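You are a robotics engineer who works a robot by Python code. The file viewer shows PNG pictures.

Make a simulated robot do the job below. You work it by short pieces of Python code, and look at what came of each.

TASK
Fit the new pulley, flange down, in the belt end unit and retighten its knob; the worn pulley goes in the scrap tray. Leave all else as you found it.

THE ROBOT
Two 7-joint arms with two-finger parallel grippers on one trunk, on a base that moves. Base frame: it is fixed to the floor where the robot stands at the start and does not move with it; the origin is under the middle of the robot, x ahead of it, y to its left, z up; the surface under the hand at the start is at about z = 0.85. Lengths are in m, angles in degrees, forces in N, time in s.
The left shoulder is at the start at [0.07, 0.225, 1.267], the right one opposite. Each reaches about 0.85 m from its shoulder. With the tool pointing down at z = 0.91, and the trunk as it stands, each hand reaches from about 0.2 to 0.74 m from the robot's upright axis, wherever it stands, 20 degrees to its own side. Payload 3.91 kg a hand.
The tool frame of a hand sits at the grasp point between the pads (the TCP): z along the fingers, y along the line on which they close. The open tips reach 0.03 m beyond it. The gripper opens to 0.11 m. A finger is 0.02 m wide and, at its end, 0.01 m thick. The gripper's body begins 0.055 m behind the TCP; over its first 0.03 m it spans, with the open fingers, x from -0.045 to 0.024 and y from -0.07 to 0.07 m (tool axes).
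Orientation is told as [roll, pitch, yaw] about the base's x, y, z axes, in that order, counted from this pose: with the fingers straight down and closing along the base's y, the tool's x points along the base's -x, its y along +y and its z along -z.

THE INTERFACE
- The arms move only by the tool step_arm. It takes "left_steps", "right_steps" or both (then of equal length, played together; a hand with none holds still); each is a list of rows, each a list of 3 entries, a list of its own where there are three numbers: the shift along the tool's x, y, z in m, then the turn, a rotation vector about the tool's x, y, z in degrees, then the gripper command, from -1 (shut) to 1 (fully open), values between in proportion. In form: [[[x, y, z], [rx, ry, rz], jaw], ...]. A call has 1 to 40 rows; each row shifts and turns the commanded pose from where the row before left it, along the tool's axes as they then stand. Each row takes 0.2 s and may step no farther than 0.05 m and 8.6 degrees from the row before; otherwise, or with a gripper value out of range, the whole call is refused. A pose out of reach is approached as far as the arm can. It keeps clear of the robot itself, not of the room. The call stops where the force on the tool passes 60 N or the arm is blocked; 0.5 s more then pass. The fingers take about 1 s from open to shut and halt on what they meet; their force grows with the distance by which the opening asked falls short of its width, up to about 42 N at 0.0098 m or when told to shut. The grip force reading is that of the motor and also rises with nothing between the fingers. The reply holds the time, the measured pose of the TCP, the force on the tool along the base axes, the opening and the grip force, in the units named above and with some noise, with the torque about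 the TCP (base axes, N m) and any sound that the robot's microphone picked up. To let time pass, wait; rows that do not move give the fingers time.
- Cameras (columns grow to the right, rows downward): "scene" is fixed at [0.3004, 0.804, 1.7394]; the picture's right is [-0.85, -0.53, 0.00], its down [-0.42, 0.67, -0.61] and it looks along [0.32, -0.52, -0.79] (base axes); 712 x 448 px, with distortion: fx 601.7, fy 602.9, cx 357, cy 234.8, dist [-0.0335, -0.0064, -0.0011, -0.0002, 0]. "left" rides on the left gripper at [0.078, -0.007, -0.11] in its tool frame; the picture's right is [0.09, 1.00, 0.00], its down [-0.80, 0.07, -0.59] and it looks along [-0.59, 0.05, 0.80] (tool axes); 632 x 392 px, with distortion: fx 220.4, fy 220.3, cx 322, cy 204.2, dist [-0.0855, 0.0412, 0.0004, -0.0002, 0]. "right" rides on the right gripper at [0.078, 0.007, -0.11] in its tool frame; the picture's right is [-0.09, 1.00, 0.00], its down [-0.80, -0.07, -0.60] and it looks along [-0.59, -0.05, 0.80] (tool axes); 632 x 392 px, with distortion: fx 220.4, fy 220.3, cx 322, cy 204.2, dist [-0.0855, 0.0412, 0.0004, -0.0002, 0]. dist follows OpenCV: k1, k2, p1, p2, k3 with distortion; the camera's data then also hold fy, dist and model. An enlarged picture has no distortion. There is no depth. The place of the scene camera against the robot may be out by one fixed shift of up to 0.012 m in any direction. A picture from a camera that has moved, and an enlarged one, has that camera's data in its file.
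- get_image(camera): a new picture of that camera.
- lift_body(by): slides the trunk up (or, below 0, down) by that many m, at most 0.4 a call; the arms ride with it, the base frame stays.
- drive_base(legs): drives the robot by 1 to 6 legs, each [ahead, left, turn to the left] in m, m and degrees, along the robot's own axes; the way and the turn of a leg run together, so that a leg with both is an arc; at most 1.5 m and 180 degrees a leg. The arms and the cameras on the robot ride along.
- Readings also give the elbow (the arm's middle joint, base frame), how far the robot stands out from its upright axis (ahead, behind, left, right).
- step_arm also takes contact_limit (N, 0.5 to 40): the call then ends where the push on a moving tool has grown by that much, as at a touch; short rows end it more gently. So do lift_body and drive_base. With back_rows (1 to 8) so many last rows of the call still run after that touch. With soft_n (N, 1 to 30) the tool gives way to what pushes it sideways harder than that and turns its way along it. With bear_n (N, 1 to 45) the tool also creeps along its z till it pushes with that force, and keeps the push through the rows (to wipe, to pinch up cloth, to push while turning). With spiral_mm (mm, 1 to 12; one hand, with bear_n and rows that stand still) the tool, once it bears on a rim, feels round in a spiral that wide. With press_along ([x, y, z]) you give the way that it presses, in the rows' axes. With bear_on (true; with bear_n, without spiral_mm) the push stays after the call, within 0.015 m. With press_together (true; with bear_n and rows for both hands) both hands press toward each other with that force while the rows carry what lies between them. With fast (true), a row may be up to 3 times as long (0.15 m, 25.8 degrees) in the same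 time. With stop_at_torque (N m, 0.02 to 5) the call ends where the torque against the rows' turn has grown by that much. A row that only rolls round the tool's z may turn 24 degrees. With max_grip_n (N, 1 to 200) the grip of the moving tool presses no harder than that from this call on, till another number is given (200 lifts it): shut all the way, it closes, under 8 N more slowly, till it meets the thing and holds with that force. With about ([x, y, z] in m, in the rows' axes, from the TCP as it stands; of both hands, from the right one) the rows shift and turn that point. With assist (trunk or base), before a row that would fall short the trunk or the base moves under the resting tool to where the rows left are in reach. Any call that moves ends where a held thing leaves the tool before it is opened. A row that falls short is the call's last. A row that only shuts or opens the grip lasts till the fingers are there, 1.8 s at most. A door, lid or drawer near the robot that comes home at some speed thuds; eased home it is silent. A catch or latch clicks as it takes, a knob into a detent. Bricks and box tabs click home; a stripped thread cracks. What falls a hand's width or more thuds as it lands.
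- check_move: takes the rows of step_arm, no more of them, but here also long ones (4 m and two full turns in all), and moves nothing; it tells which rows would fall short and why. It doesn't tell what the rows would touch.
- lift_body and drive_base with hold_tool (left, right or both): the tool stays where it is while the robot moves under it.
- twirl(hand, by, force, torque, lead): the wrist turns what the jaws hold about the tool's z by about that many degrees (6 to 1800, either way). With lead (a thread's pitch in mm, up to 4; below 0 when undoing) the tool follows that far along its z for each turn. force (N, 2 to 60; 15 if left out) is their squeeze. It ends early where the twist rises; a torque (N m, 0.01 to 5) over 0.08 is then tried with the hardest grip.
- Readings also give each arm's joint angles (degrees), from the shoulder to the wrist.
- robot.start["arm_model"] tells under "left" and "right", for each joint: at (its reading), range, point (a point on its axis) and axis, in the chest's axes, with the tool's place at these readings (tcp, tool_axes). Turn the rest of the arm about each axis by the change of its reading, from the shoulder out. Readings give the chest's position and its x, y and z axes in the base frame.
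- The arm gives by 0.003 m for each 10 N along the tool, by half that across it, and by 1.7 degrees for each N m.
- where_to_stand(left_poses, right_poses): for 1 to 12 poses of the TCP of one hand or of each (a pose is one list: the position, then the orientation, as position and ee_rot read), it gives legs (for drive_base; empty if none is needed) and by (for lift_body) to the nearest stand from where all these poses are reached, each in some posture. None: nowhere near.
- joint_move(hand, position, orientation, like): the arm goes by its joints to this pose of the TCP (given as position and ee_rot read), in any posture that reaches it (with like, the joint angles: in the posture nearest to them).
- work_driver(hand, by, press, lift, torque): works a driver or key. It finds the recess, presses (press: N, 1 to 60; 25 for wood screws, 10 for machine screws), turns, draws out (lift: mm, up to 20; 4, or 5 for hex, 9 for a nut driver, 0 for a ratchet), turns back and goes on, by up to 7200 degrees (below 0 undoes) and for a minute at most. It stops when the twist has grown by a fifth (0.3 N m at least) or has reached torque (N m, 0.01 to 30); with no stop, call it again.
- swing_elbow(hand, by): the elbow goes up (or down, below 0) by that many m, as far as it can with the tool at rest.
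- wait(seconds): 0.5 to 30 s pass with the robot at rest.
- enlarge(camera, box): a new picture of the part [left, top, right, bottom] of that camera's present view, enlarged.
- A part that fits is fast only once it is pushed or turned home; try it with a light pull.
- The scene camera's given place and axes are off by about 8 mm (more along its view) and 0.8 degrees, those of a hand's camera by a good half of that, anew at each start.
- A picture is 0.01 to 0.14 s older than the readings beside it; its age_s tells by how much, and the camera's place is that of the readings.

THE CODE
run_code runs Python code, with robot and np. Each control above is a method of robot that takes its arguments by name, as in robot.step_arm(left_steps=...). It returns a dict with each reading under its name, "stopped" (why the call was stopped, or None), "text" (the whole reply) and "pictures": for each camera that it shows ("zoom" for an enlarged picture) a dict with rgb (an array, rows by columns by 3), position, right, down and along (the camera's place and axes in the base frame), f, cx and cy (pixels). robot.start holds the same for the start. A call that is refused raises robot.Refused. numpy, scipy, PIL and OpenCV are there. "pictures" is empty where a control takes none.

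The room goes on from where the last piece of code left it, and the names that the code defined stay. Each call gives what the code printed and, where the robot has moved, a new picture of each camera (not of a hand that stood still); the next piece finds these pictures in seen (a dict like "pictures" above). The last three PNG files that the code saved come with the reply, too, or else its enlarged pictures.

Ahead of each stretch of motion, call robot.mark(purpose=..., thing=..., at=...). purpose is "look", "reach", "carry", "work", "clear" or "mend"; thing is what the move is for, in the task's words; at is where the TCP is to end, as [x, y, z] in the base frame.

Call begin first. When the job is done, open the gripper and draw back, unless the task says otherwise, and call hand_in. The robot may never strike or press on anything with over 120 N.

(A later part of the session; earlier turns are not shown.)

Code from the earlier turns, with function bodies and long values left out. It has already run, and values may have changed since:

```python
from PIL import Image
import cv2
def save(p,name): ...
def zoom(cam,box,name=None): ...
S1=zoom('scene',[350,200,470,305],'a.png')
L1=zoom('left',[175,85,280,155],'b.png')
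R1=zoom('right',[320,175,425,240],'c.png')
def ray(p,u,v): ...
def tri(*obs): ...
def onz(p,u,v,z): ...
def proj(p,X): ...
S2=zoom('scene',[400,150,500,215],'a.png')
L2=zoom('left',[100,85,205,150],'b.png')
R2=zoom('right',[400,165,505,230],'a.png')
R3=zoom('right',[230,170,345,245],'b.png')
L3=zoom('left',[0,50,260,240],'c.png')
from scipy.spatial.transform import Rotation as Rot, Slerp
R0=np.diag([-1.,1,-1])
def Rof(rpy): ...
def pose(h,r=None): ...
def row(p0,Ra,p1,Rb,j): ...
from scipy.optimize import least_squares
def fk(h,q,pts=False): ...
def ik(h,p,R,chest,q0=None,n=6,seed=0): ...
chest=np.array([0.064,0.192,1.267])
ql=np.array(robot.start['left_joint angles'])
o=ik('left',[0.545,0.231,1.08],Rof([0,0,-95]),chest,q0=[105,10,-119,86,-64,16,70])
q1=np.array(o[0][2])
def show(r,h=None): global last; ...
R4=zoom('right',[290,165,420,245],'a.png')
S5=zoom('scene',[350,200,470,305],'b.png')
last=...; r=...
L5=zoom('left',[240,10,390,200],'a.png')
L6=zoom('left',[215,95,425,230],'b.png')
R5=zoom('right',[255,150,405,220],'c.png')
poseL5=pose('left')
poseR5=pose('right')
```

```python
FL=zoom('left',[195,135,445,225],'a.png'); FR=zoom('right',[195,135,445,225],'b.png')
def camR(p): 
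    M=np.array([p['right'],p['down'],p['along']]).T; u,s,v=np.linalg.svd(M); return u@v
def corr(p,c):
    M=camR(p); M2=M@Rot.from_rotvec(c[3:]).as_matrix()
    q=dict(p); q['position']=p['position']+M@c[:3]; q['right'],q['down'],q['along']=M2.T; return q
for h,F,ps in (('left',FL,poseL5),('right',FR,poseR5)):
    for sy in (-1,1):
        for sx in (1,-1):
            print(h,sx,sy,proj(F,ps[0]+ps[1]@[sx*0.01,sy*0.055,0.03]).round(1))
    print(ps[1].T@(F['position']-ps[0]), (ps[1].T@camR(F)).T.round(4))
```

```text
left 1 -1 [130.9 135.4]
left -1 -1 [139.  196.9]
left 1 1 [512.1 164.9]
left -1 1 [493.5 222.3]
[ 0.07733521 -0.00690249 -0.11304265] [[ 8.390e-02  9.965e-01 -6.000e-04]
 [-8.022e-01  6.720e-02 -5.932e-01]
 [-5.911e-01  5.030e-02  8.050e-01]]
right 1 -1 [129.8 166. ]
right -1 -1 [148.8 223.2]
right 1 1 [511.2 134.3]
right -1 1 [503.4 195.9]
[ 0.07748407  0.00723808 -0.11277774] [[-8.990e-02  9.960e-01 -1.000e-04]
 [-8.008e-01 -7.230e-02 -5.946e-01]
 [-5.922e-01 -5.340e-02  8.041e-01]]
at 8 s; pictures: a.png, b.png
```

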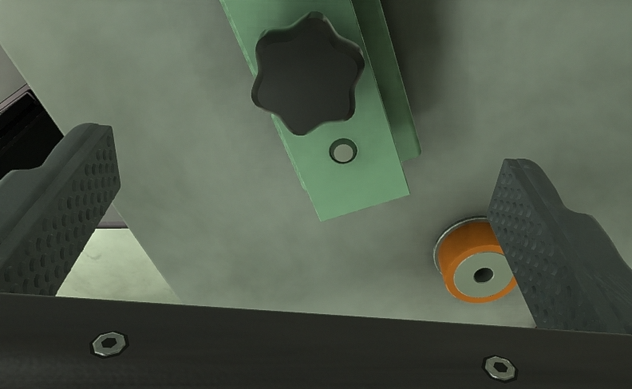

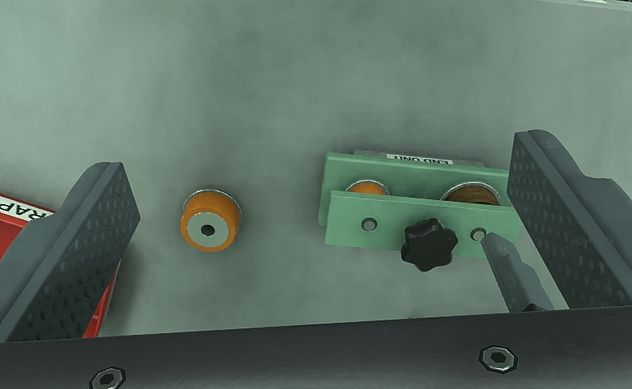

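```python
CT={'left':(np.array([0.078,-0.007,-0.11]),np.array([[0.0872,0.9962,0],[-0.8008,0.0701,-0.5949],[-0.5926,0.0519,0.8038]]).T),
    'right':(np.array([0.078,0.007,-0.11]),np.array([[-0.0872,0.9962,0],[-0.8008,-0.0701,-0.5949],[-0.5926,-0.0519,0.8038]]).T)}
def intool(p,h):
    q=dict(p); q['position']=CT[h][0]; q['right'],q['down'],q['along']=CT[h][1].T; return q
OBS={'pinS':[('scene',S1,417,109),('left',L1,173,207),('right',R4,242,131),('left',L5,348,315),('left',L6,347,198),('right',R5,362,224)],
'pinB':[('scene',S1,269,246),('left',L1,419,271),('right',R4,457,151),('left',L5,285,147),('right',R5,549,241)],
'c1':[('scene',S1,514,96),('left',L1,75,117),('right',R4,168,73),('left',L6,321,276),('right',R5,297,177)],
'c2':[('scene',S1,423,37),('left',L1,87,240),('right',R4,157,166),('left',L6,423,245),('right',R5,289,255),('right',R2,66,299)],
'c3':[('scene',S1,258,336),('left',L1,516,231),('left',L5,205,88),('right',R2,522,237)],
'c4':[('scene',S1,167,269),('left',L1,500,346),('right',R4,517,198),('left',L5,304,39)],
'new':[('scene',S2,329,244),('left',L2,287,222),('right',R1,232,202),('left',L6,507,337),('right',R5,90,232)]}
FING=[('left',FL,[(1,-1,112,126),(-1,-1,121,189),(1,1,504,159),(-1,1,487,217)]),('right',FR,[(1,-1,122,162),(-1,-1,141,218),(1,1,515,132),(-1,1,507,193)])]
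KNOWN={}
def bundle():
    names=list(OBS); X0=np.array([tri(*[o[1:] for o in OBS[n]])[0] for n in names])
    cams=['scene','left','right']
    def f(x):
        C={c:x[6*i:6*i+6] for i,c in enumerate(cams)}; g=x[18:21]; X=x[21:].reshape(-1,3); res=[]
        for c in cams:
            k=1 if c=='scene' else 0.55
            res+=list(C[c][:3]/(0.006*k))+list(C[c][3:]/np.radians(0.55*k))
        res+=list(g/np.array([0.001,0.0007,0.001]))
        for n,Xn in zip(names,X):
            for c,p,u,v in OBS[n]:
                q=corr(p,C[c]); o,d=ray(q,u,v); e=np.cross(Xn-o,d); dist=np.linalg.norm(Xn-o)
                res+=list(e/(0.0005+0.001*dist))
            if n in KNOWN: res+=list((Xn-KNOWN[n][0])/KNOWN[n][1])
        for h,F,l in FING:
            q=corr(intool(F,h),C[h])
            for sx,sy,u,v in l:
                o,d=ray(q,u,v); res+=list(np.cross(np.array([sx*(0.01+g[0]),sy*(0.055+g[1]),0.03+g[2]])-o,d)/0.0004)
        return np.array(res)
    s=least_squares(f,np.r_[np.zeros(21),X0.ravel()],x_scale=0.001,max_nfev=10)
    x=s.x; C={c:x[6*i:6*i+6] for i,c in enumerate(cams)}
    print('rms',np.sqrt((s.fun**2).mean()).round(2),'max',abs(s.fun).max().round(1),'g',x[18:21].round(4))
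    for c in cams: print(c,C[c][:3].round(4),np.degrees(C[c][3:]).round(2))
    W=dict(zip(names,x[21:].reshape(-1,3)))
    for n in W: print(n,W[n].round(4))
    return C,W
C,W=bundle()
print('mid',(W['pinS']+W['pinB'])/2)
print('knob',tri((corr(L6,C['left']),306,112),(corr(R4,C['right']),359,178),(corr(S1,C['scene']),349,133)))
q=corr(L6,C['left'])
K=np.array([onz(q,*a,0.944) for a in [(315,42),(369,88),(355,156),(298,178),(243,137),(254,68)]]); m=K.mean(0)
print(m,np.linalg.norm(K-m,axis=1).round(4),np.degrees(np.arctan2(K[:,1]-m[1],K[:,0]-m[0])).round(0))
```

```text
rms 0.44 max 1.8 g [-0.0002  0.0006  0.0002]
scene [ 0.0016  0.003  -0.0028] [-0.21  0.25 -0.25]
left [0.004  0.0036 0.0009] [ 0.01 -0.13 -0.15]
right [-0.      0.0025  0.0009] [-0.    0.27 -0.27]
pinS [0.5368 0.1904 0.9266]
pinB [0.5539 0.2816 0.9267]
c1 [0.5075 0.1615 0.9254]
c2 [0.5538 0.1528 0.9243]
c3 [0.5363 0.319  0.9239]
c4 [0.5829 0.3106 0.9239]
new [0.563  0.0419 0.8771]
mid [0.54533073 0.23603763 0.92665559]
knob (array([0.5457, 0.2361, 0.9527]), [0.0007, 0.0007, 0.001])
[0.54387754 0.23390371 0.944     ] [0.0241 0.0238 0.0238 0.0246 0.0244 0.0233] [  51.   -9.  -72. -129.  169.  107.]
at 8 s; pictures: none, as the robot has not moved
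```

```python
JAW={'left':1.0,'right':1.0}
def jw(w): return w/0.055-1
def plan(h,wps,yaw=None,jaw=None,v=0.04,w=8.0,Rend=None,start=None,rot_span=(0,1),jaw_span=(0,1),blend=0.02):
    p0,Ra=start or pose(h)
    Rb=Rend if Rend is not None else (Rof([0,0,yaw]) if yaw is not None else Ra)
    pts=[p0]+[np.array(a,float) for a in wps]
    dense=[pts[0]]
    for i in range(1,len(pts)-1):
        a,b,c=pts[i-1:i+2]; la,lc=np.linalg.norm(a-b),np.linalg.norm(c-b); rr=min(blend,la/2,lc/2)
        A=b+(a-b)/la*rr; B=b+(c-b)/lc*rr
        dense+=[(1-t)**2*A+2*t*(1-t)*b+t*t*B for t in np.linspace(0,1,8)]
    dense=np.array(dense+[pts[-1]]); s=np.r_[0,np.cumsum(np.linalg.norm(np.diff(dense,axis=0),axis=1))]
    rv=Rot.from_matrix(Ra.T@Rb).as_rotvec(); ang=np.degrees(np.linalg.norm(rv))
    n=int(np.ceil(max(s[-1]/v,ang/w/(rot_span[1]-rot_span[0]),1)))
    wts=np.r_[0.5,np.ones(n-1),0.6,0.3] if n>1 else np.ones(1)
    ts=np.cumsum(wts)/wts.sum(); j0=JAW[h]; j1=j0 if jaw is None else jaw
    rows=[]; pp,Rp=p0,Ra
    sp=lambda t,a: float(np.clip((t-a[0])/(a[1]-a[0]),0,1))
    for t in ts:
        p=np.array([np.interp(t*s[-1],s,dense[:,k]) for k in range(3)]); R=Ra@Rot.from_rotvec(rv*sp(t,rot_span)).as_matrix()
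        rows.append(row(pp,Rp,p,R,np.clip(j0+(j1-j0)*sp(t,jaw_span),-1,1))); pp,Rp=p,R
    return rows
def run(h,rows,**kw):
    r=robot.step_arm(**{h+'_steps':rows},**kw); JAW[h]=rows[-1][2]; show(r,h); return r
def still(j,n=1): return [[[0,0,0],[0,0,0],j] for _ in range(n)]
KN=np.array([0.5454,0.236])
robot.mark(purpose='reach',thing='knob',at=[*KN,0.962])
r=run('left',plan('left',[[*KN,0.962]],yaw=-130.7,jaw=jw(0.062),v=0.025))
L7=zoom('left',[250,125,390,215],'a.png')
R7=zoom('right',[315,160,415,225],'b.png')
```

```text
stopped: None t 9.6
left position=[0.5449, 0.2358, 0.9648] ee_rot=[-0.1, 0.5, -130.8] contact_force=[-0.9, -0.6, -0.2] torque=[-0.02, -0.02, -0.01] grip_width=0.0622 grasp_force=0.0 joint angles=[109.8, 12.0, -123.5, 93.3, -60.2, 17.2, 39.4]
at 10 s; pictures: scene, left, a.png, b.png
```

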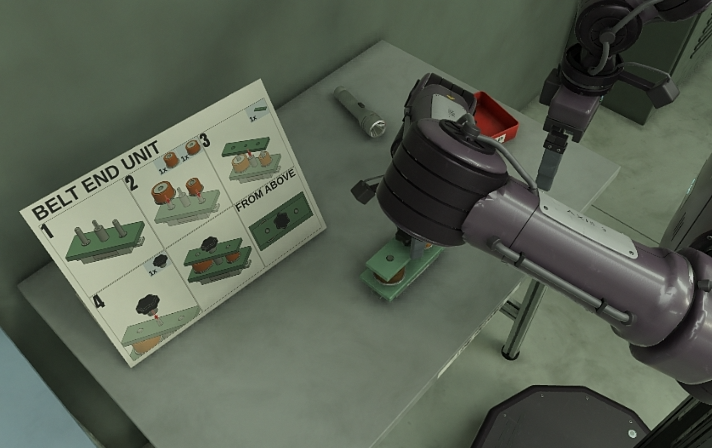

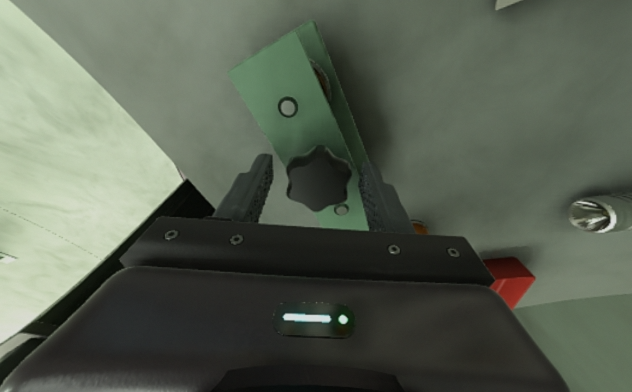

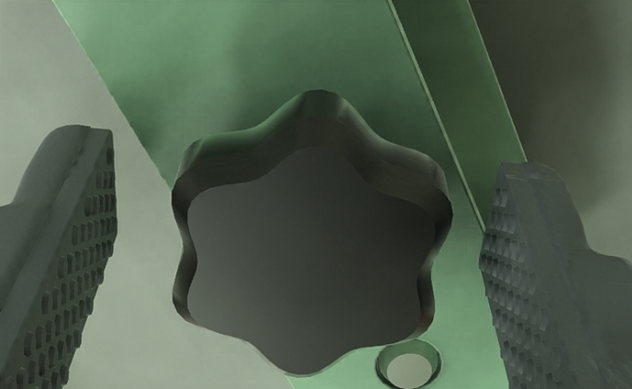

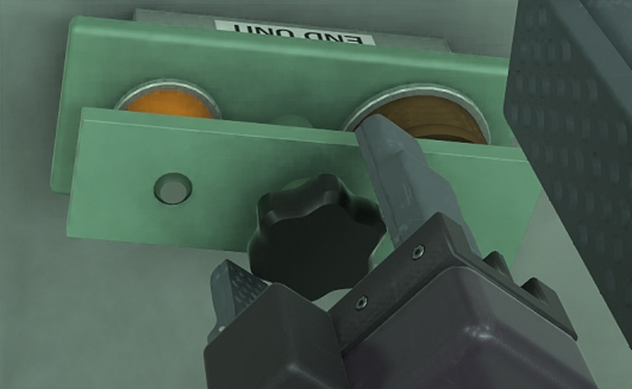

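```python
lob=[(313,146),(435,217),(420,332),(299,376),(189,312),(192,200)]
q=corr(intool(L7,'left'),C['left'])
for z in (0.011,0.013,0.015):
    K=np.array([onz(q,*a,z) for a in lob]); m=K.mean(0); print(m.round(4),np.linalg.norm(K-m,axis=1).round(4))
uv=proj(q,m); print(uv)
OBS['knob']=[('left',L6,305,113),('right',R4,359,178),('scene',S1,349,131),('left',L7,*uv)]
OBS['pinS'].append(('left',L7,409,371))
C,W=bundle()
q=corr(intool(L7,'left'),C['left'])
p,R=pose('left'); print(R.T@(L7['position']-p), R.T@(W['knob']-p))
print(robot.get_image(camera='left')['text'])
```

```text
[-0.0014  0.0011  0.011 ] [0.0203 0.0209 0.0215 0.0211 0.0207 0.0206]
[-0.0026  0.0011  0.013 ] [0.0206 0.0212 0.0219 0.0215 0.021  0.0209]
[-0.0039  0.0012  0.015 ] [0.021  0.0216 0.0222 0.0218 0.0213 0.0212]
[308.18106992 268.74649606]
rms 0.45 max 1.8 g [-0.0002  0.0006  0.0002]
scene [ 0.0016  0.0036 -0.0026] [-0.19  0.24 -0.25]
left [0.0039 0.0036 0.0009] [ 0.01 -0.12 -0.14]
right [-0.      0.0025  0.001 ] [-0.02  0.28 -0.27]
pinS [0.5369 0.1905 0.9264]
pinB [0.5539 0.2817 0.9268]
c1 [0.5075 0.1616 0.9254]
c2 [0.5538 0.1528 0.9244]
c3 [0.5363 0.3191 0.9239]
c4 [0.5829 0.3106 0.9239]
new [0.563  0.042  0.8772]
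knob [0.5453 0.236  0.9535]
[ 0.07908203 -0.00778351 -0.10950064] [0.00033524 0.00018245 0.01127703]
taken
at 10 s; pictures: none, as the robot has not moved
```

```python
def apply(ps,rows):
    p,R=ps[0].copy(),ps[1].copy()
    for d,rv,j in rows:
        p=p+R@np.array(d); R=R@Rot.from_rotvec(rv,degrees=True).as_matrix()
    return p,R
def rpy(R): return Rot.from_matrix(R@R0.T).as_euler('xyz',degrees=True).round(2)
CMD={'left':apply((np.array([0.545,0.231,1.05]),Rof([0,0,-126])),[row(*poseL5,[*KN,0.962],Rof([0,0,-130.7]),0)])}
print(CMD['left'][0],rpy(CMD['left'][1]))
def run(h,rows,**kw):
    r=robot.step_arm(**{h+'_steps':rows},**kw); JAW[h]=rows[-1][2]; show(r,h)
    CMD[h]=apply(CMD[h],rows) if (r['stopped'] is None and h in CMD and 'bear_n' not in kw and 'soft_n' not in kw) else pose(h,r)
    return r
def go(h,wps,kw={},**k): return run(h,plan(h,wps,start=CMD.get(h),**k),**kw)
KN=np.array([0.5454,0.2356])
r=go('left',[[*KN,0.961]],yaw=-130.7,jaw=jw(0.052))
robot.mark(purpose='work',thing='knob (unscrew)',at=[*KN,0.97])
r=robot.twirl(hand='left',by=-360,force=20,torque=2.0,lead=-1.25); print(r['text']); last=r
L8=zoom('left',[250,125,390,215],'a.png')
zoom('right',[315,160,415,225],'b.png')
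```

```text
[0.54546953 0.2363847  0.96413025] [-3.000e-02  4.000e-01 -1.309e+02]
stopped: None t 10.3
left position=[0.546, 0.2334, 0.9601] ee_rot=[-0.3, 0.1, -130.6] contact_force=[-0.1, 0.0, 0.3] torque=[0.04, 0.0, -0.03] grip_width=0.052 grasp_force=0.0 joint angles=[109.2, 11.8, -123.5, 92.5, -60.0, 17.5, 39.0]
time_s: 35.9
left_position: [0.5455, 0.237, 0.9636]
left_ee_rot: [0.0, 0.0, -130.6]
left_contact_force: [-0.3, -0.1, 0.5]
left_mean force: [0.02, -0.79, -2.08]
left_torque: [-0.02, 0.0, 0.02]
left_grip_width: 0.0671
left_grasp_force: 0.1
left_joint angles: [97.5, 17.4, -107.3, 89.8, -74.9, 6.9, 31.7]
left_elbow: [0.4201, 0.4877, 1.3012]
right_position: [0.3659, 0.1643, 1.1867]
right_ee_rot: [-0.1, 0.1, 0.1]
right_contact_force: [0.5, 0.1, -0.1]
right_mean force: [-0.23, 0.0, -0.02]
right_torque: [-0.04, -0.03, 0.02]
right_grip_width: 0.1098
right_grasp_force: 0.1
right_joint angles: [129.1, 22.6, -86.9, 123.6, -83.6, 39.8, -165.6]
right_elbow: [0.349, -0.1301, 1.4495]
trunk travel left (down, up): [-0.763, 0.177]
robot x, y, heading: [0.058, 0.1884, 0.1]
stands out: [0.554, 0.265, 0.367, 0.38]
chest position: [0.065, 0.1911, 1.2686]
chest axes: [[1.0, 0.0013, -0.0041], [-0.0013, 1.0, 0.0001], [0.0041, -0.0001, 1.0]]
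fingers rolled: -360.0
strokes: 4
at 36 s; pictures: scene, left, a.png, b.png
```

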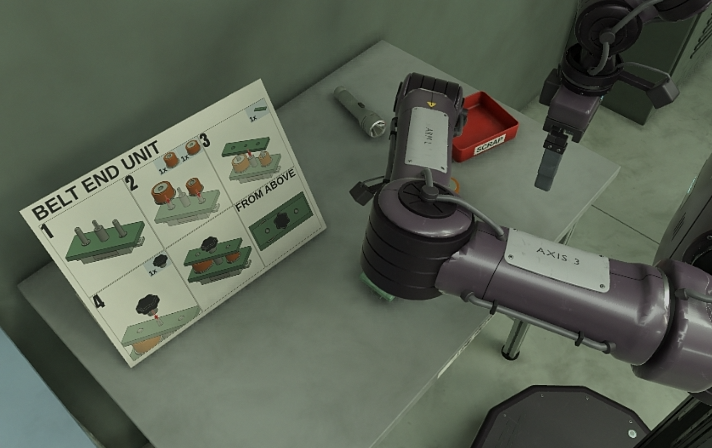

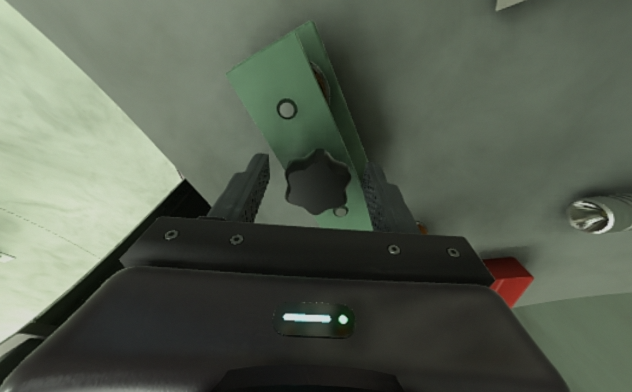

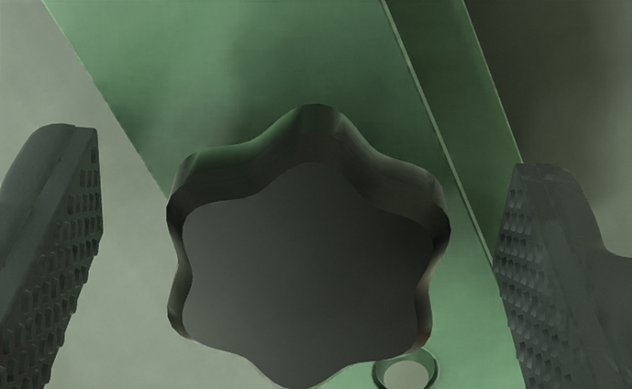

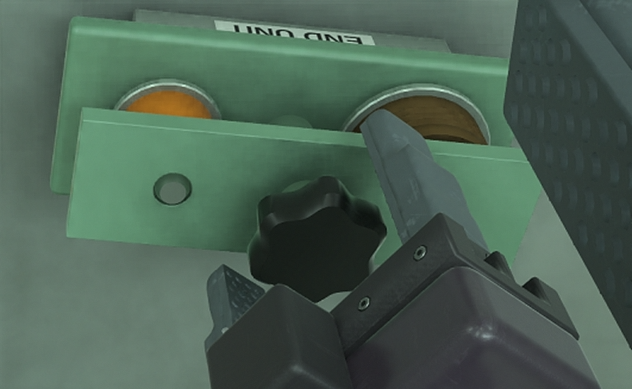

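```python
r=robot.twirl(hand='left',by=-1800,force=20,torque=1.0,lead=-1.4); print(r['text']); last=r
L9=zoom('left',[250,135,390,225],'a.png')
R9=zoom('right',[315,160,415,225],'b.png')
```

```text
time_s: 90.3
left_position: [0.5463, 0.2361, 0.9715]
left_ee_rot: [-0.5, 0.6, -10.5]
left_contact_force: [0.3, -0.4, -0.3]
left_torque: [-0.04, 0.03, 0.02]
left_grip_width: 0.0441
left_grasp_force: 19.9
left_joint angles: [94.5, 18.4, -100.4, 88.6, -80.9, 5.1, 149.8]
left_elbow: [0.4172, 0.4922, 1.2785]
right_position: [0.3659, 0.1644, 1.187]
right_ee_rot: [-0.1, 0.1, 0.1]
right_contact_force: [0.7, -0.1, -0.6]
right_torque: [0.05, 0.0, 0.03]
right_grip_width: 0.1098
right_grasp_force: 0.2
right_joint angles: [129.8, 22.6, -86.6, 123.1, -84.1, 40.7, -166.2]
right_elbow: [0.3496, -0.1311, 1.4451]
trunk travel left (down, up): [-0.758, 0.182]
robot x, y, heading: [0.0581, 0.1883, 0.1]
stands out: [0.536, 0.265, 0.369, 0.38]
chest position: [0.0654, 0.1906, 1.2615]
chest axes: [[1.0, 0.0012, -0.0041], [-0.0012, 1.0, 0.0], [0.0041, 0.0, 1.0]]
fingers rolled: -1200.0
strokes: 8
stopped: it has come off its thread and is still held
at 90 s; pictures: scene, left, a.png, b.png
```

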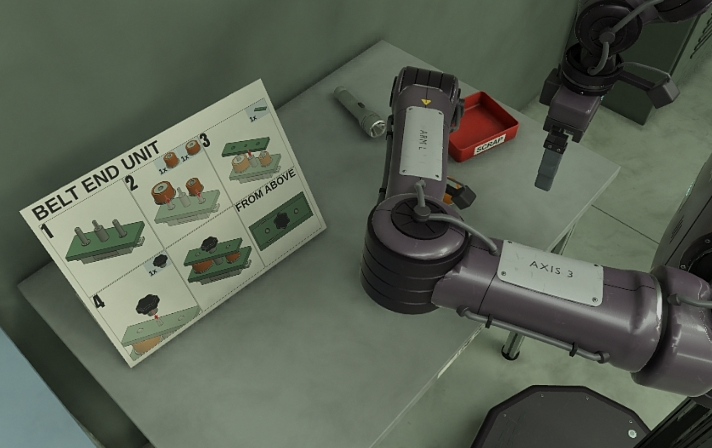

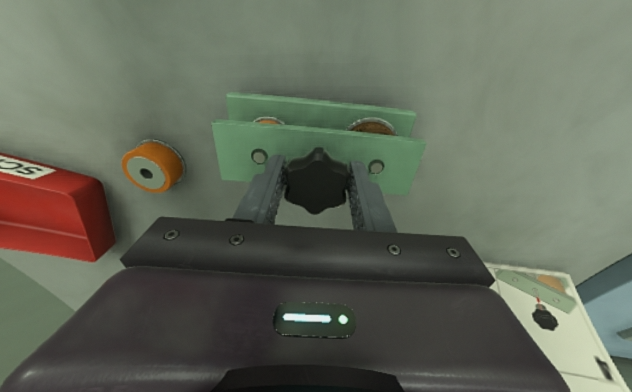

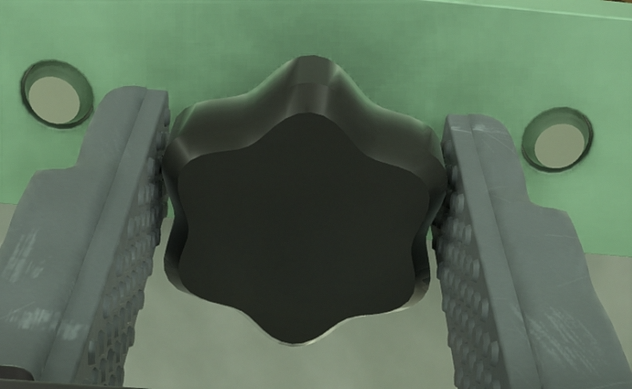

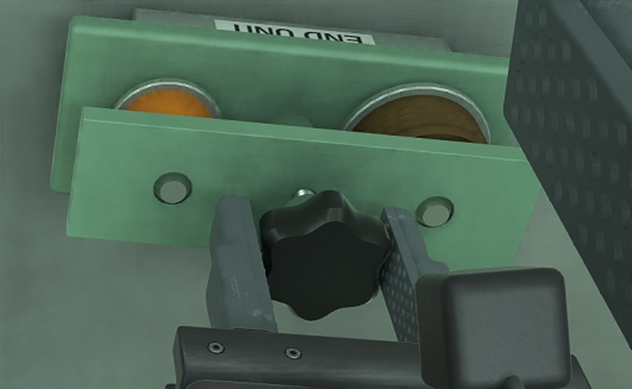

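```python
KNOB_OFF=pose('left'); JAW['left']=-1.0
CMD['left']=pose('left'); CMD['right']=pose('right')
OBS['pinS'].append(('left',L9,54,100)); OBS['pinB'].append(('left',L9,559,146))
q=corr(S5,C['scene'])
print([proj(q,W['c3']-[0,0,t]).round(1) for t in (0,0.006,0.008,0.01)])
lr=plan('left',[[0.5463,0.2361,1.02],[0.52,0.55,1.03]],start=CMD['left'],v=0.035)
rr=plan('right',[[0.50,0.2,1.10],[0.5454,0.236,1.0]],start=CMD['right'],yaw=-100.7,jaw=jw(0.075),blend=0.06)
rr=still(1.0,7)+rr
n=max(len(lr),len(rr)); lr+=still(-1.0,n-len(lr)); rr+=still(rr[-1][2],n-len(rr))
print(n,robot.check_move(left_steps=lr,right_steps=rr)['text'])
```

```text
[array([259. , 338.1]), array([258.3, 346.8]), array([258. , 349.7]), array([257.8, 352.6])]
22 every row is in reach
at 90 s; pictures: scene
```

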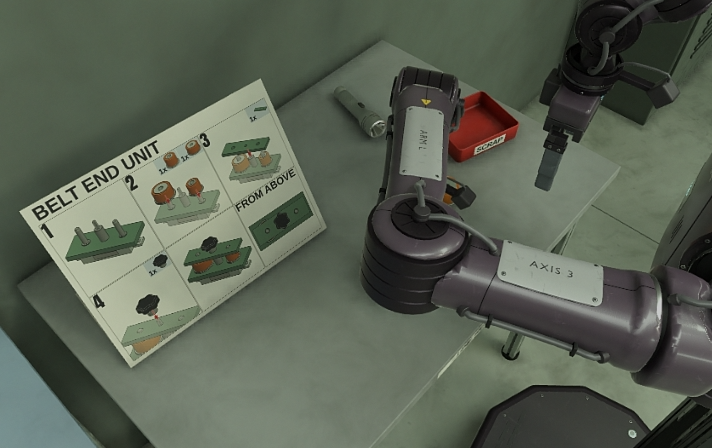

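```python
def run2(lr,rr,**kw):
    r=robot.step_arm(left_steps=lr,right_steps=rr,**kw); show(r)
    for h,rows in (('left',lr),('right',rr)):
        JAW[h]=rows[-1][2]; CMD[h]=apply(CMD[h],rows) if r['stopped'] is None else pose(h,r)
    return r
robot.mark(purpose='reach',thing='top plate of the belt end unit (left hand holds the knob aside)',at=[0.5454,0.236,0.9475])
r=run2(lr,rr)
R10=zoom('right',[230,30,420,215],'a.png')
R11=zoom('right',[260,75,380,200],'b.png')
```

```text
stopped: None t 96.1
left position=[0.5217, 0.5492, 1.0281] ee_rot=[-0.6, 0.6, -10.5] contact_force=[-0.7, -0.3, 0.4] torque=[0.0, 0.04, 0.0] grip_width=0.0437 grasp_force=40.9 joint angles=[123.8, 62.4, -127.7, 102.3, -80.2, 13.7, 115.5]
right position=[0.5434, 0.2355, 1.0007] ee_rot=[0.1, -0.2, -100.5] contact_force=[-0.2, 0.1, -0.4] torque=[0.02, 0.04, 0.0] grip_width=0.0742 grasp_force=0.0 joint angles=[109.1, 0.0, -114.7, 82.0, -68.1, 22.1, -87.3]
at 96 s; pictures: scene, right, left, a.png, b.png
```

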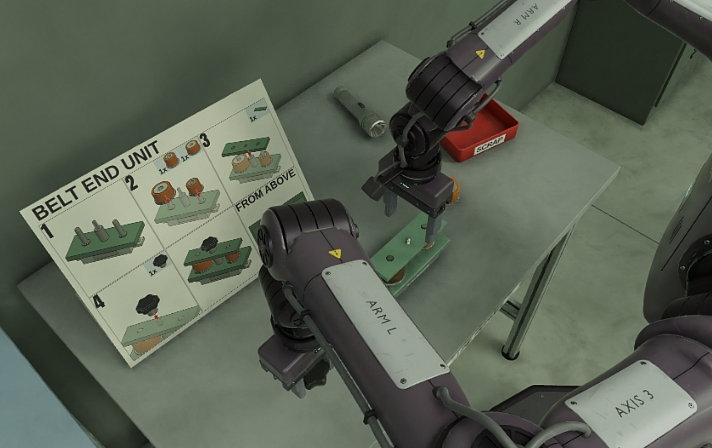

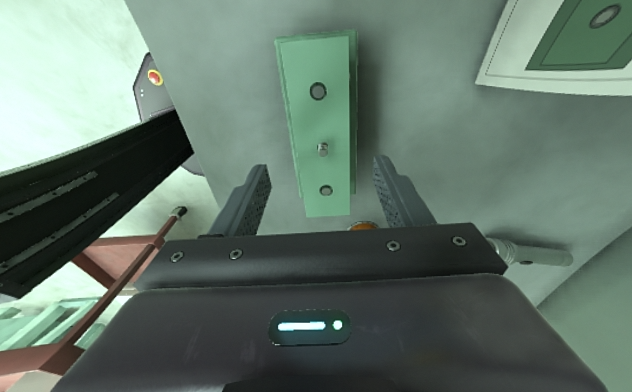

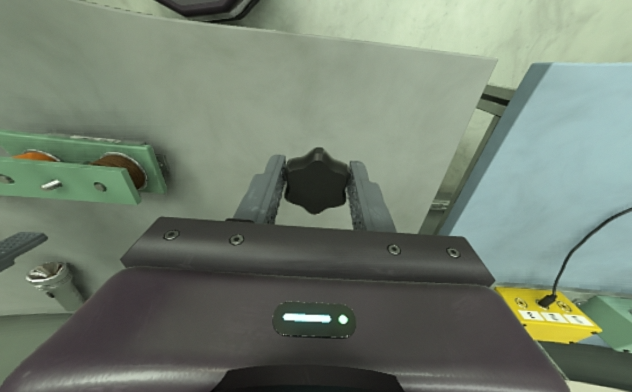

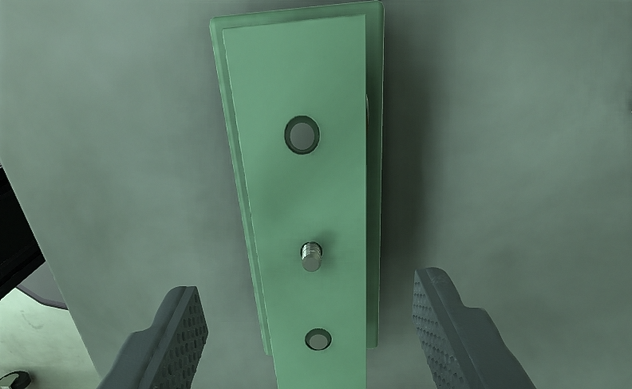

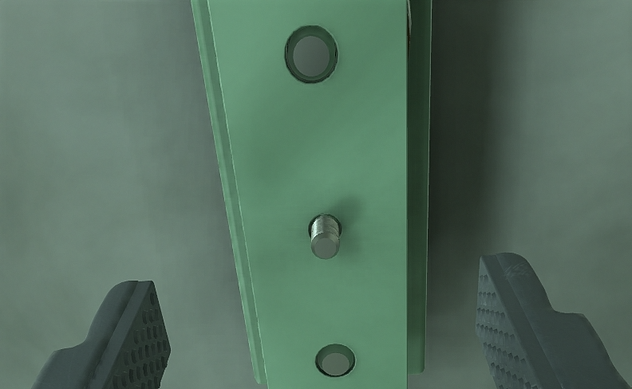

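```python
OBS['pinS'].append(('right',R11,335,364)); OBS['pinB'].append(('right',R11,311,56))
OBS['c3'].append(('right',R10,223,29)); OBS['c4'].append(('right',R10,365,15))
C,W=bundle()
q=corr(intool(R11,'right'),C['right'])
for z in (0.073,0.075):
    a,b=onz(q,335,364,z),onz(q,311,56,z); print(a.round(4),b.round(4),np.linalg.norm(a-b))
q=corr(R11,C['right'])
print('hole dia',np.linalg.norm(onz(q,284,54,0.9245)-onz(q,338,54,0.9245)),'pin top',np.linalg.norm(onz(q,293,56,0.926)-onz(q,329,56,0.926)),'stud hole',np.linalg.norm(onz(q,307,229,0.9245)-onz(q,341,229,0.9245)))
for z in (0.93,0.935,0.94): print(onz(q,325,245,z))
L10=zoom('left',[0,120,180,215],'a.png')
LK=zoom('left',[250,135,390,225],'b.png')
zoom('scene',[350,200,470,305],'c.png')
```

```text
rms 0.46 max 1.8 g [-0.0002  0.0008  0.0002]
scene [ 0.0013  0.0036 -0.003 ] [-0.16  0.25 -0.21]
left [0.0041 0.0033 0.0003] [-0.11 -0.16 -0.11]
right [-0.      0.0023  0.0006] [-0.11  0.28 -0.28]
pinS [0.537  0.1905 0.9273]
pinB [0.5541 0.2815 0.9274]
c1 [0.5076 0.1616 0.926 ]
c2 [0.5539 0.1528 0.9251]
c3 [0.5366 0.3192 0.9244]
c4 [0.5834 0.3105 0.9243]
new [0.563  0.042  0.8781]
knob [0.5455 0.2361 0.9539]
[-0.045   0.0015  0.073 ] [0.0467 0.0018 0.073 ] 0.09172722267995151
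[-0.0463  0.0014  0.075 ] [0.0464 0.0018 0.075 ] 0.09272495996130851
hole dia 0.01377455804346766 pin top 0.009124871675828119 stud hole 0.010098213047283009
[0.54443722 0.23287063 0.93      ]
[0.54498928 0.23496242 0.935     ]
[0.54554134 0.23705421 0.94      ]
at 96 s; pictures: a.png, b.png, c.png
```

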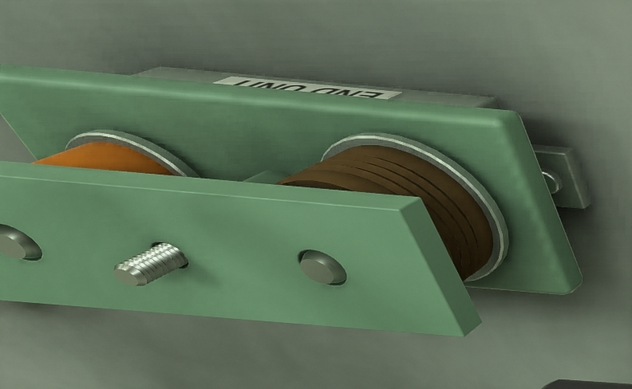

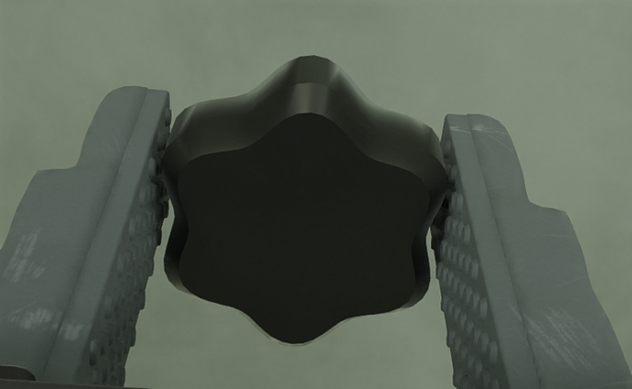

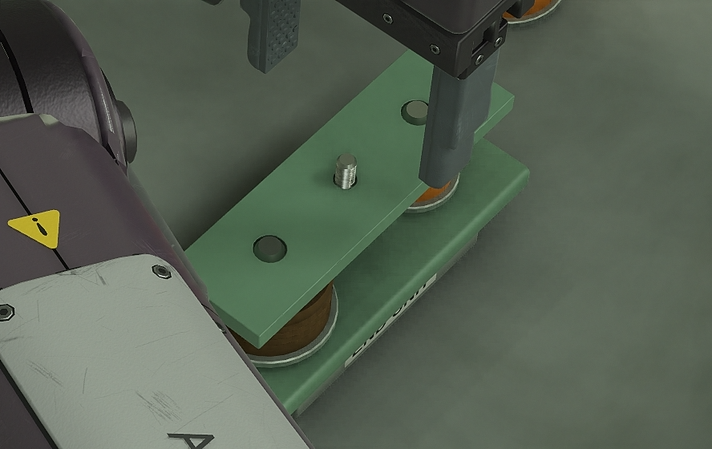

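```python
YR=-100.7
CMD['right']=(np.array([0.5437,0.2358,1.0007]),Rof([0,0,YR]))
MID=np.array([0.5454,0.236])
r=go('right',[[*MID,0.9465]],jaw=jw(0.062),v=0.02)
if r['stopped'] is None:
    r=run('right',still(-1.0,3),max_grip_n=40); print(r.get('right_mean force'))
PLATE_ON=pose('right'); PLATE_CMD=CMD['right']
R12=zoom('right',[240,60,400,230],'a.png')
zoom('left',[0,120,180,215],'b.png')
```

```text
stopped: None t 97.4
right position=[0.5459, 0.2368, 0.9464] ee_rot=[0.2, -0.1, -100.5] contact_force=[0.5, 0.3, -0.1] torque=[-0.02, 0.02, 0.03] grip_width=0.0618 grasp_force=0.1 joint angles=[103.2, -1.5, -118.2, 79.4, -64.0, 17.6, -87.6]
stopped: None t 98.8
right position=[0.5459, 0.2368, 0.9466] ee_rot=[-0.1, -0.2, -100.5] contact_force=[-0.8, 0.3, 0.7] torque=[0.02, 0.0, 0.01] grip_width=0.0477 grasp_force=42.4 joint angles=[103.2, -1.6, -118.2, 79.1, -64.2, 18.0, -87.8]
[-0.58, 0.02, -0.1]
at 99 s; pictures: scene, right, a.png, b.png
```

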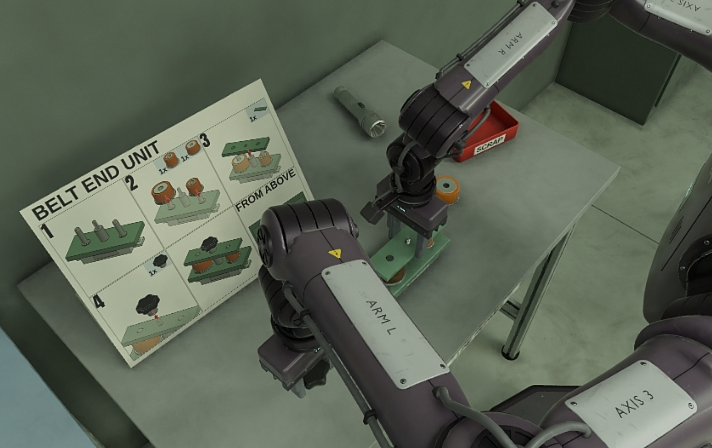

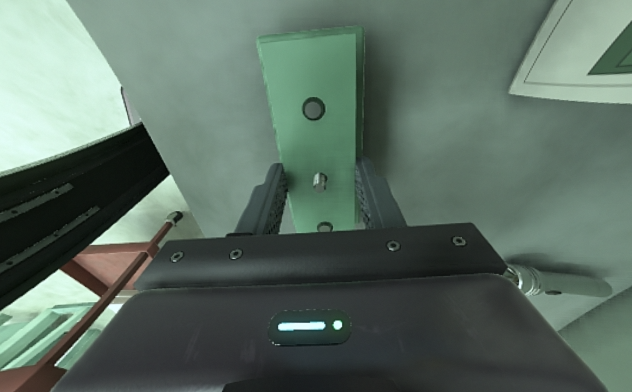

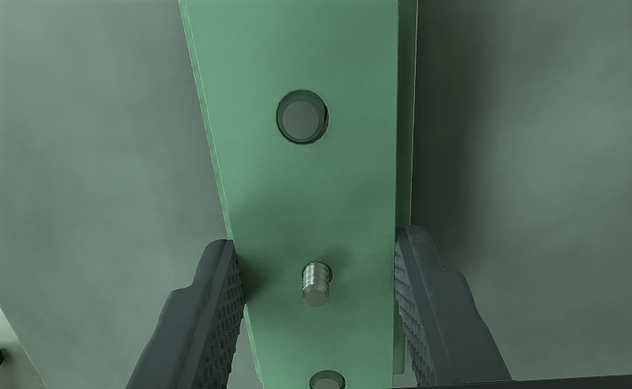

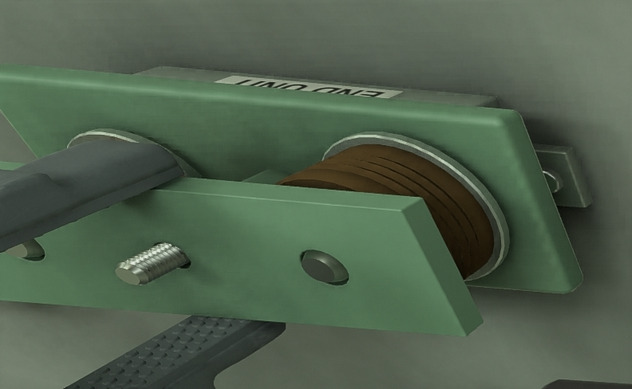

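```python
SP=np.array([0.435,0.20])
robot.mark(purpose='carry',thing='top plate',at=[*SP,0.88])
r=go('right',[[*MID,0.995],[*SP,0.995],[*SP,0.892]],v=0.022,blend=0.02)
if r['stopped'] is None and r['right_grip_width']>0.04:
    r=run('right',[[[0,0,0.002],[0,0,0],-1.0]]*10,contact_limit=4)
R13=zoom('right',[240,60,400,230],'a.png')
zoom('left',[0,70,200,215],'b.png')
```

```text
stopped: None t 101.9
right position=[0.4342, 0.2003, 0.8928] ee_rot=[-0.1, -0.2, -100.5] contact_force=[-0.8, -0.6, -0.2] torque=[-0.03, 0.03, -0.03] grip_width=0.0477 grasp_force=42.1 joint angles=[98.3, 6.6, -119.0, 103.7, -61.1, 1.5, -74.1]
stopped: stopped in row 9 (right hand): the force on the tool changed by as much as was asked; the commanded pose now lies on the row's line, as far along as the tool got t 104.1
right position=[0.4353, 0.2012, 0.8792] ee_rot=[-0.1, -0.2, -100.5] contact_force=[-0.3, -0.2, -1.1] torque=[0.04, -0.02, 0.0] grip_width=0.0477 grasp_force=41.8 joint angles=[96.8, 6.0, -120.0, 102.3, -60.2, 0.5, -74.7]
at 104 s; pictures: scene, right, a.png, b.png
```

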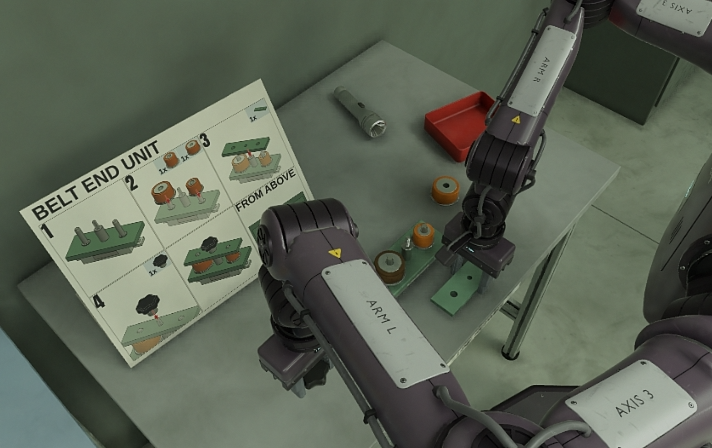

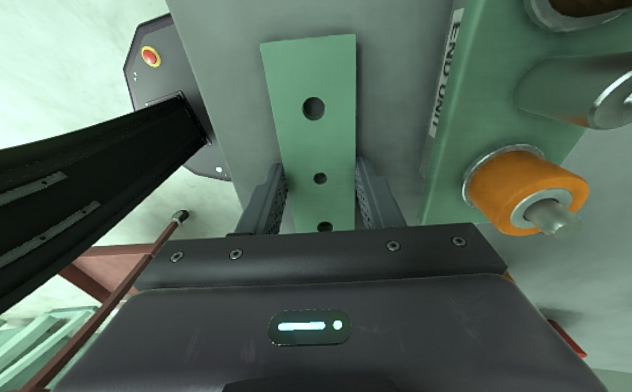

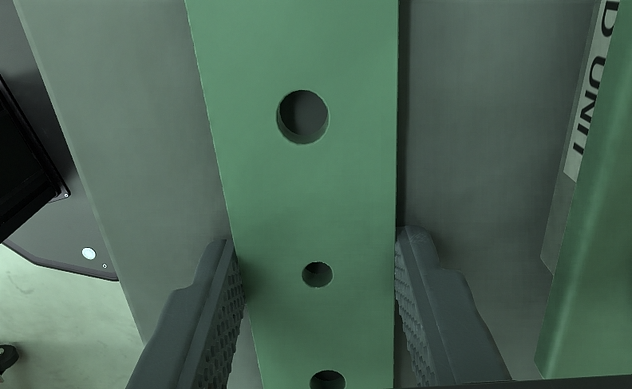

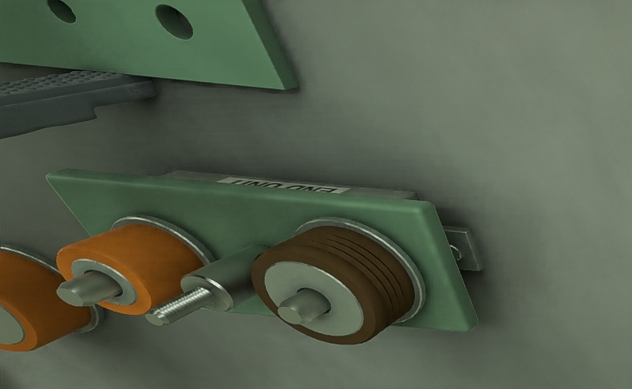

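```python
PLATE_DOWN=pose('right')
L11=zoom('left',[0,70,200,215]); q=corr(L11,C['left'])
PB=W['pinB'][:2].copy()
for z in (0.885,0.905,0.91,0.913,0.916,0.927): print(z,proj(q,[*PB,z]).round(0))
im=L11['rgb'].copy()
def circ(im,q,c,r,col):
    for t in np.linspace(0,2*np.pi,60):
        u,v=proj(q,np.array(c)+[r*np.cos(t),r*np.sin(t),0]); cv2.circle(im,(int(round(u)),int(round(v))),1,col,-1)
circ(im,q,[*PB,0.913],0.0195,(255,0,0)); circ(im,q,[*PB,0.886],0.029,(0,0,255)); circ(im,q,[*PB,0.927],0.0045,(255,255,0))
Image.fromarray(im).save('a.png')
```

```text
0.885 [363. 270.]
0.905 [331. 289.]
0.91 [322. 294.]
0.913 [317. 297.]
0.916 [312. 301.]
0.927 [291. 313.]
at 104 s; pictures: a.png
```

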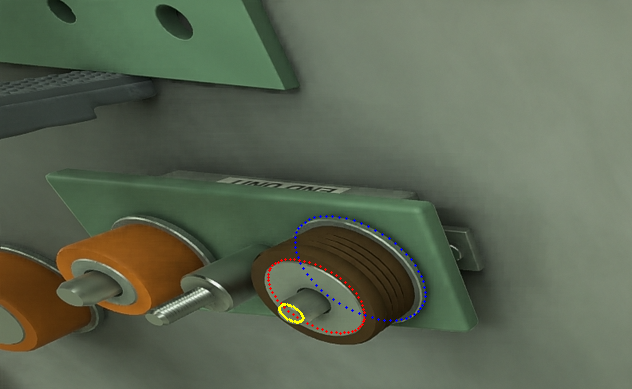

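```python
CMD['right']=(np.array([*SP,0.879]),Rof([0,0,YR]))
PBc=np.array([0.5532,0.2812])   # commanded place: the hand reads about (+0.0005,+0.0008) from it
robot.mark(purpose='clear',thing='top plate',at=[*SP,0.879])
r=run('right',still(jw(0.072),1))
R14=zoom('right',[240,60,400,230],'b.png')
robot.mark(purpose='reach',thing='worn pulley',at=[*PBc,0.924])
r=go('right',[[*SP,0.99],[*PBc,0.99],[*PBc,0.924]],v=0.028,blend=0.025)
R15=zoom('right',[260,130,380,230],'a.png')
```

```text
stopped: None t 104.9
right position=[0.4356, 0.2009, 0.8792] ee_rot=[-0.1, -0.3, -100.6] contact_force=[0.9, 0.2, 1.0] torque=[0.01, 0.01, -0.01] grip_width=0.0717 grasp_force=0.1 joint angles=[96.8, 6.0, -120.0, 102.3, -60.2, 0.5, -74.7]
stopped: None t 107.9
right position=[0.5532, 0.2828, 0.9247] ee_rot=[-0.2, -0.3, -100.5] contact_force=[-0.5, 1.1, -0.2] torque=[-0.01, 0.0, -0.02] grip_width=0.0716 grasp_force=0.0 joint angles=[98.5, -11.4, -119.4, 66.1, -64.4, 19.7, -89.6]
at 108 s; pictures: scene, right, b.png, a.png
```

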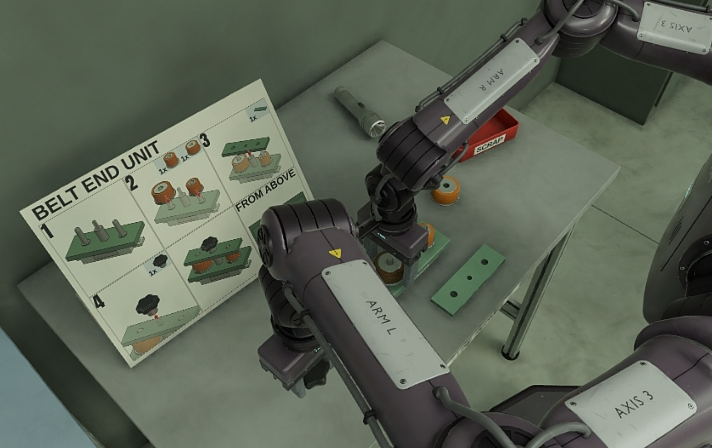

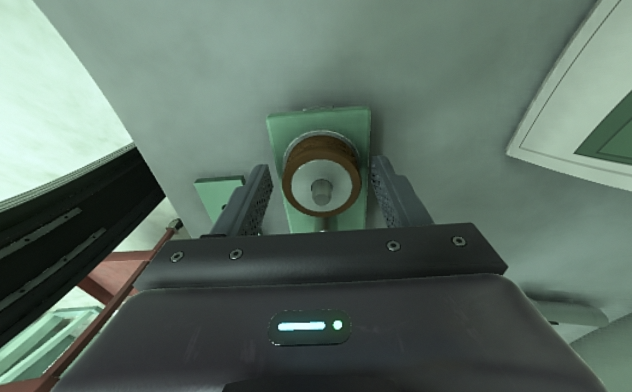

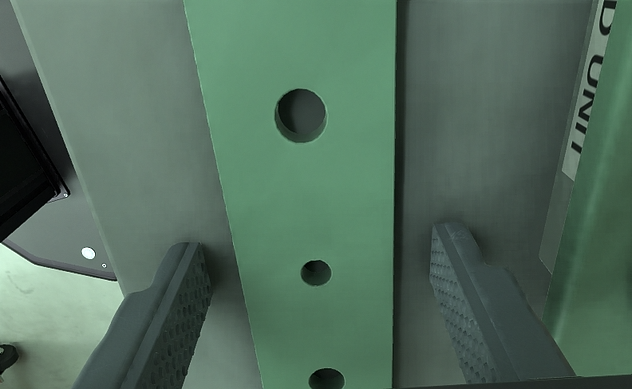

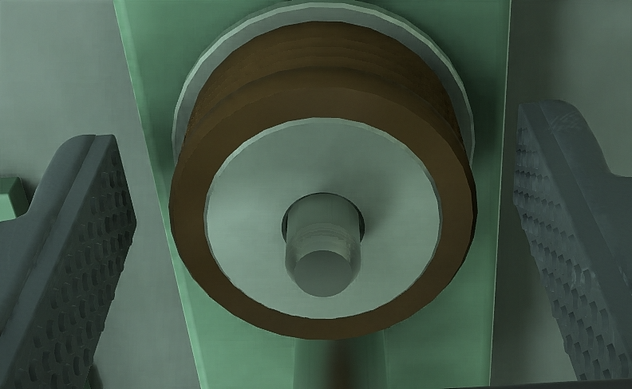

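```python
def hubfit(p,seed,z,show_name=None):
    q=corr(intool(p,'right'),C['right'])
    im=cv2.GaussianBlur(p['rgb'],(3,3),0).astype(float)
    m=((im[...,1]>im[...,0])&(im[...,2]>0.7*im[...,0])).astype(np.uint8)
    n,lab=cv2.connectedComponents(m); mm=(lab==lab[seed[1],seed[0]]).astype(np.uint8)
    c=max(cv2.findContours(mm,cv2.RETR_EXTERNAL,cv2.CHAIN_APPROX_NONE)[0],key=len)[::4,0]
    Pn=np.array([onz(q,u,v,z) for u,v in c])[:,:2]
    s=least_squares(lambda x:np.linalg.norm(Pn-x[:2],axis=1)-x[2],[*Pn.mean(0),0.02],loss='soft_l1',f_scale=0.0002)
    return s.x.round(5),np.std(s.fun).round(5)
hf=hubfit(R15,(250,200),0.0105); print(hf)
q=corr(intool(R15,'right'),C['right']); print('pin',onz(q,322,274,-0.0025))
if np.linalg.norm(hf[0][:2])<0.0016:
    r=run('right',still(-1.0,3),max_grip_n=30); print(r.get('right_mean force'))
    R16=zoom('right',[260,130,380,230],'a.png'); print(hubfit(R16,(250,200),0.0105))
```

```text
(array([-0.00072,  0.00051,  0.02009]), np.float64(7e-05))
pin [-0.00136687  0.00037541 -0.0025    ]
stopped: None t 109.6
right position=[0.5536, 0.2824, 0.9252] ee_rot=[0.0, 0.0, -100.5] contact_force=[0.3, 0.1, -0.6] torque=[0.03, 0.0, 0.03] grip_width=0.0512 grasp_force=24.5 joint angles=[98.6, -11.0, -119.2, 66.5, -64.2, 19.5, -89.6]
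[0.14, -0.01, -0.11]
(array([-0.0005 , -0.00025,  0.02009]), np.float64(7e-05))
at 110 s; pictures: scene, right, a.png
```

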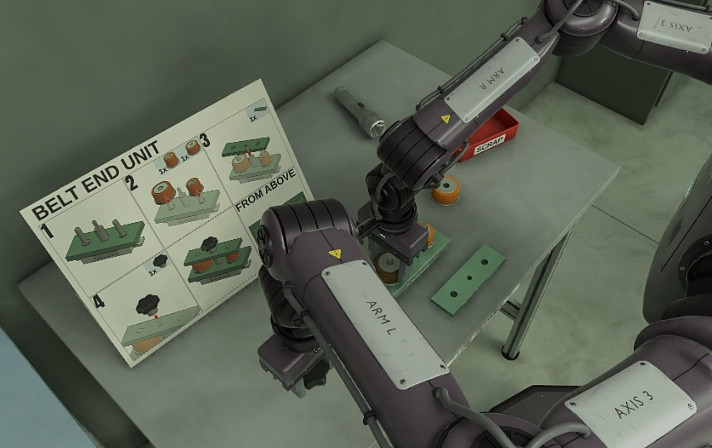

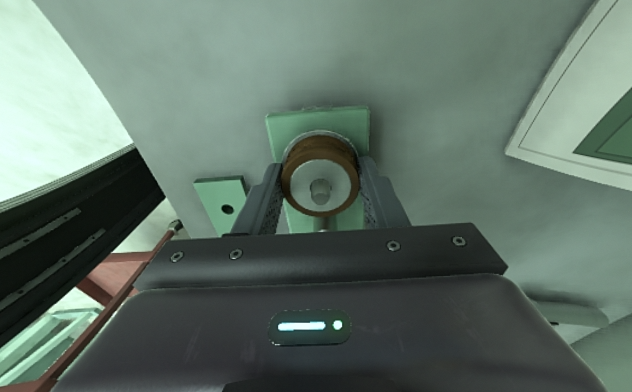

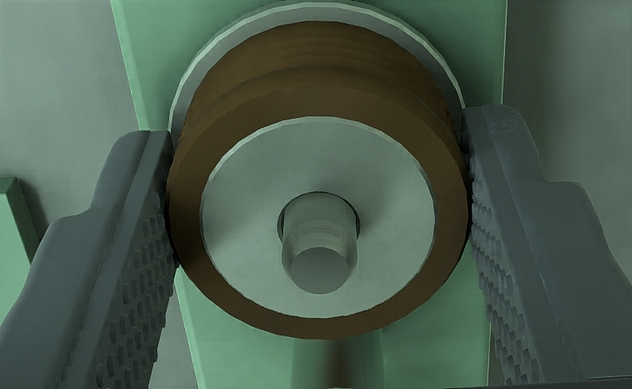

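```python
WORN_ON=pose('right')
ql=corr(L3,C['left']); qr=corr(R3,C['right'])
T=np.array([onz(ql,*a,0.886) for a in [(68,74),(250,152),(250,240),(87,175)]]); print(T.round(3),T.mean(0))
T2=(onz(qr,491,252,0.886)+onz(qr,117,334,0.886))/2; print(T2)
TR=((T.mean(0)+T2)/2)[:2]
robot.mark(purpose='carry',thing='worn pulley to the scrap tray',at=[*TR,0.891])
rows=plan('right',[[*PBc,0.965]],start=CMD['right'],v=0.014)
rows=[[[0,0,-d],[0,0,0],-1.0] for d in (0.005,0.010,0.013,0.016)]
rows+=plan('right',[[*PBc,1.005],[*TR,0.985],[*TR,0.903]],start=apply(CMD['right'],rows),yaw=-72,rot_span=(0.15,0.8),v=0.035,blend=0.025)
r=run('right',rows)
if r['stopped'] is None and r['right_grip_width']>0.04:
    r=run('right',[[[0,0,0.002],[0,0,0],-1.0]]*10,contact_limit=4)
zoom('scene',[410,70,540,215],'a.png')
```

```text
[[ 0.509 -0.192  0.886]
 [ 0.573 -0.049  0.886]
 [ 0.686 -0.105  0.886]
 [ 0.617 -0.249  0.886]] [ 0.59623487 -0.14857382  0.886     ]
[ 0.5999297  -0.14911595  0.886     ]
stopped: None t 114.5
right position=[0.5991, -0.1499, 0.9044] ee_rot=[-0.1, 0.1, -72.0] contact_force=[-0.4, -1.1, -0.9] torque=[0.02, -0.01, -0.01] grip_width=0.0512 grasp_force=25.5 joint angles=[103.9, 44.7, -132.4, 80.4, -59.2, 14.8, -161.8]
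stopped: stopped in row 7 (right hand): the force on the tool changed by as much as was asked; the commanded pose now lies on the row's line, as far along as the tool got t 116.4
right position=[0.5988, -0.149, 0.8923] ee_rot=[-0.1, 0.1, -72.0] contact_force=[0.3, 0.2, -2.3] torque=[0.03, 0.0, 0.02] grip_width=0.0512 grasp_force=24.8 joint angles=[102.3, 44.1, -132.3, 79.6, -58.0, 14.4, -161.6]
at 116 s; pictures: scene, right, a.png
```

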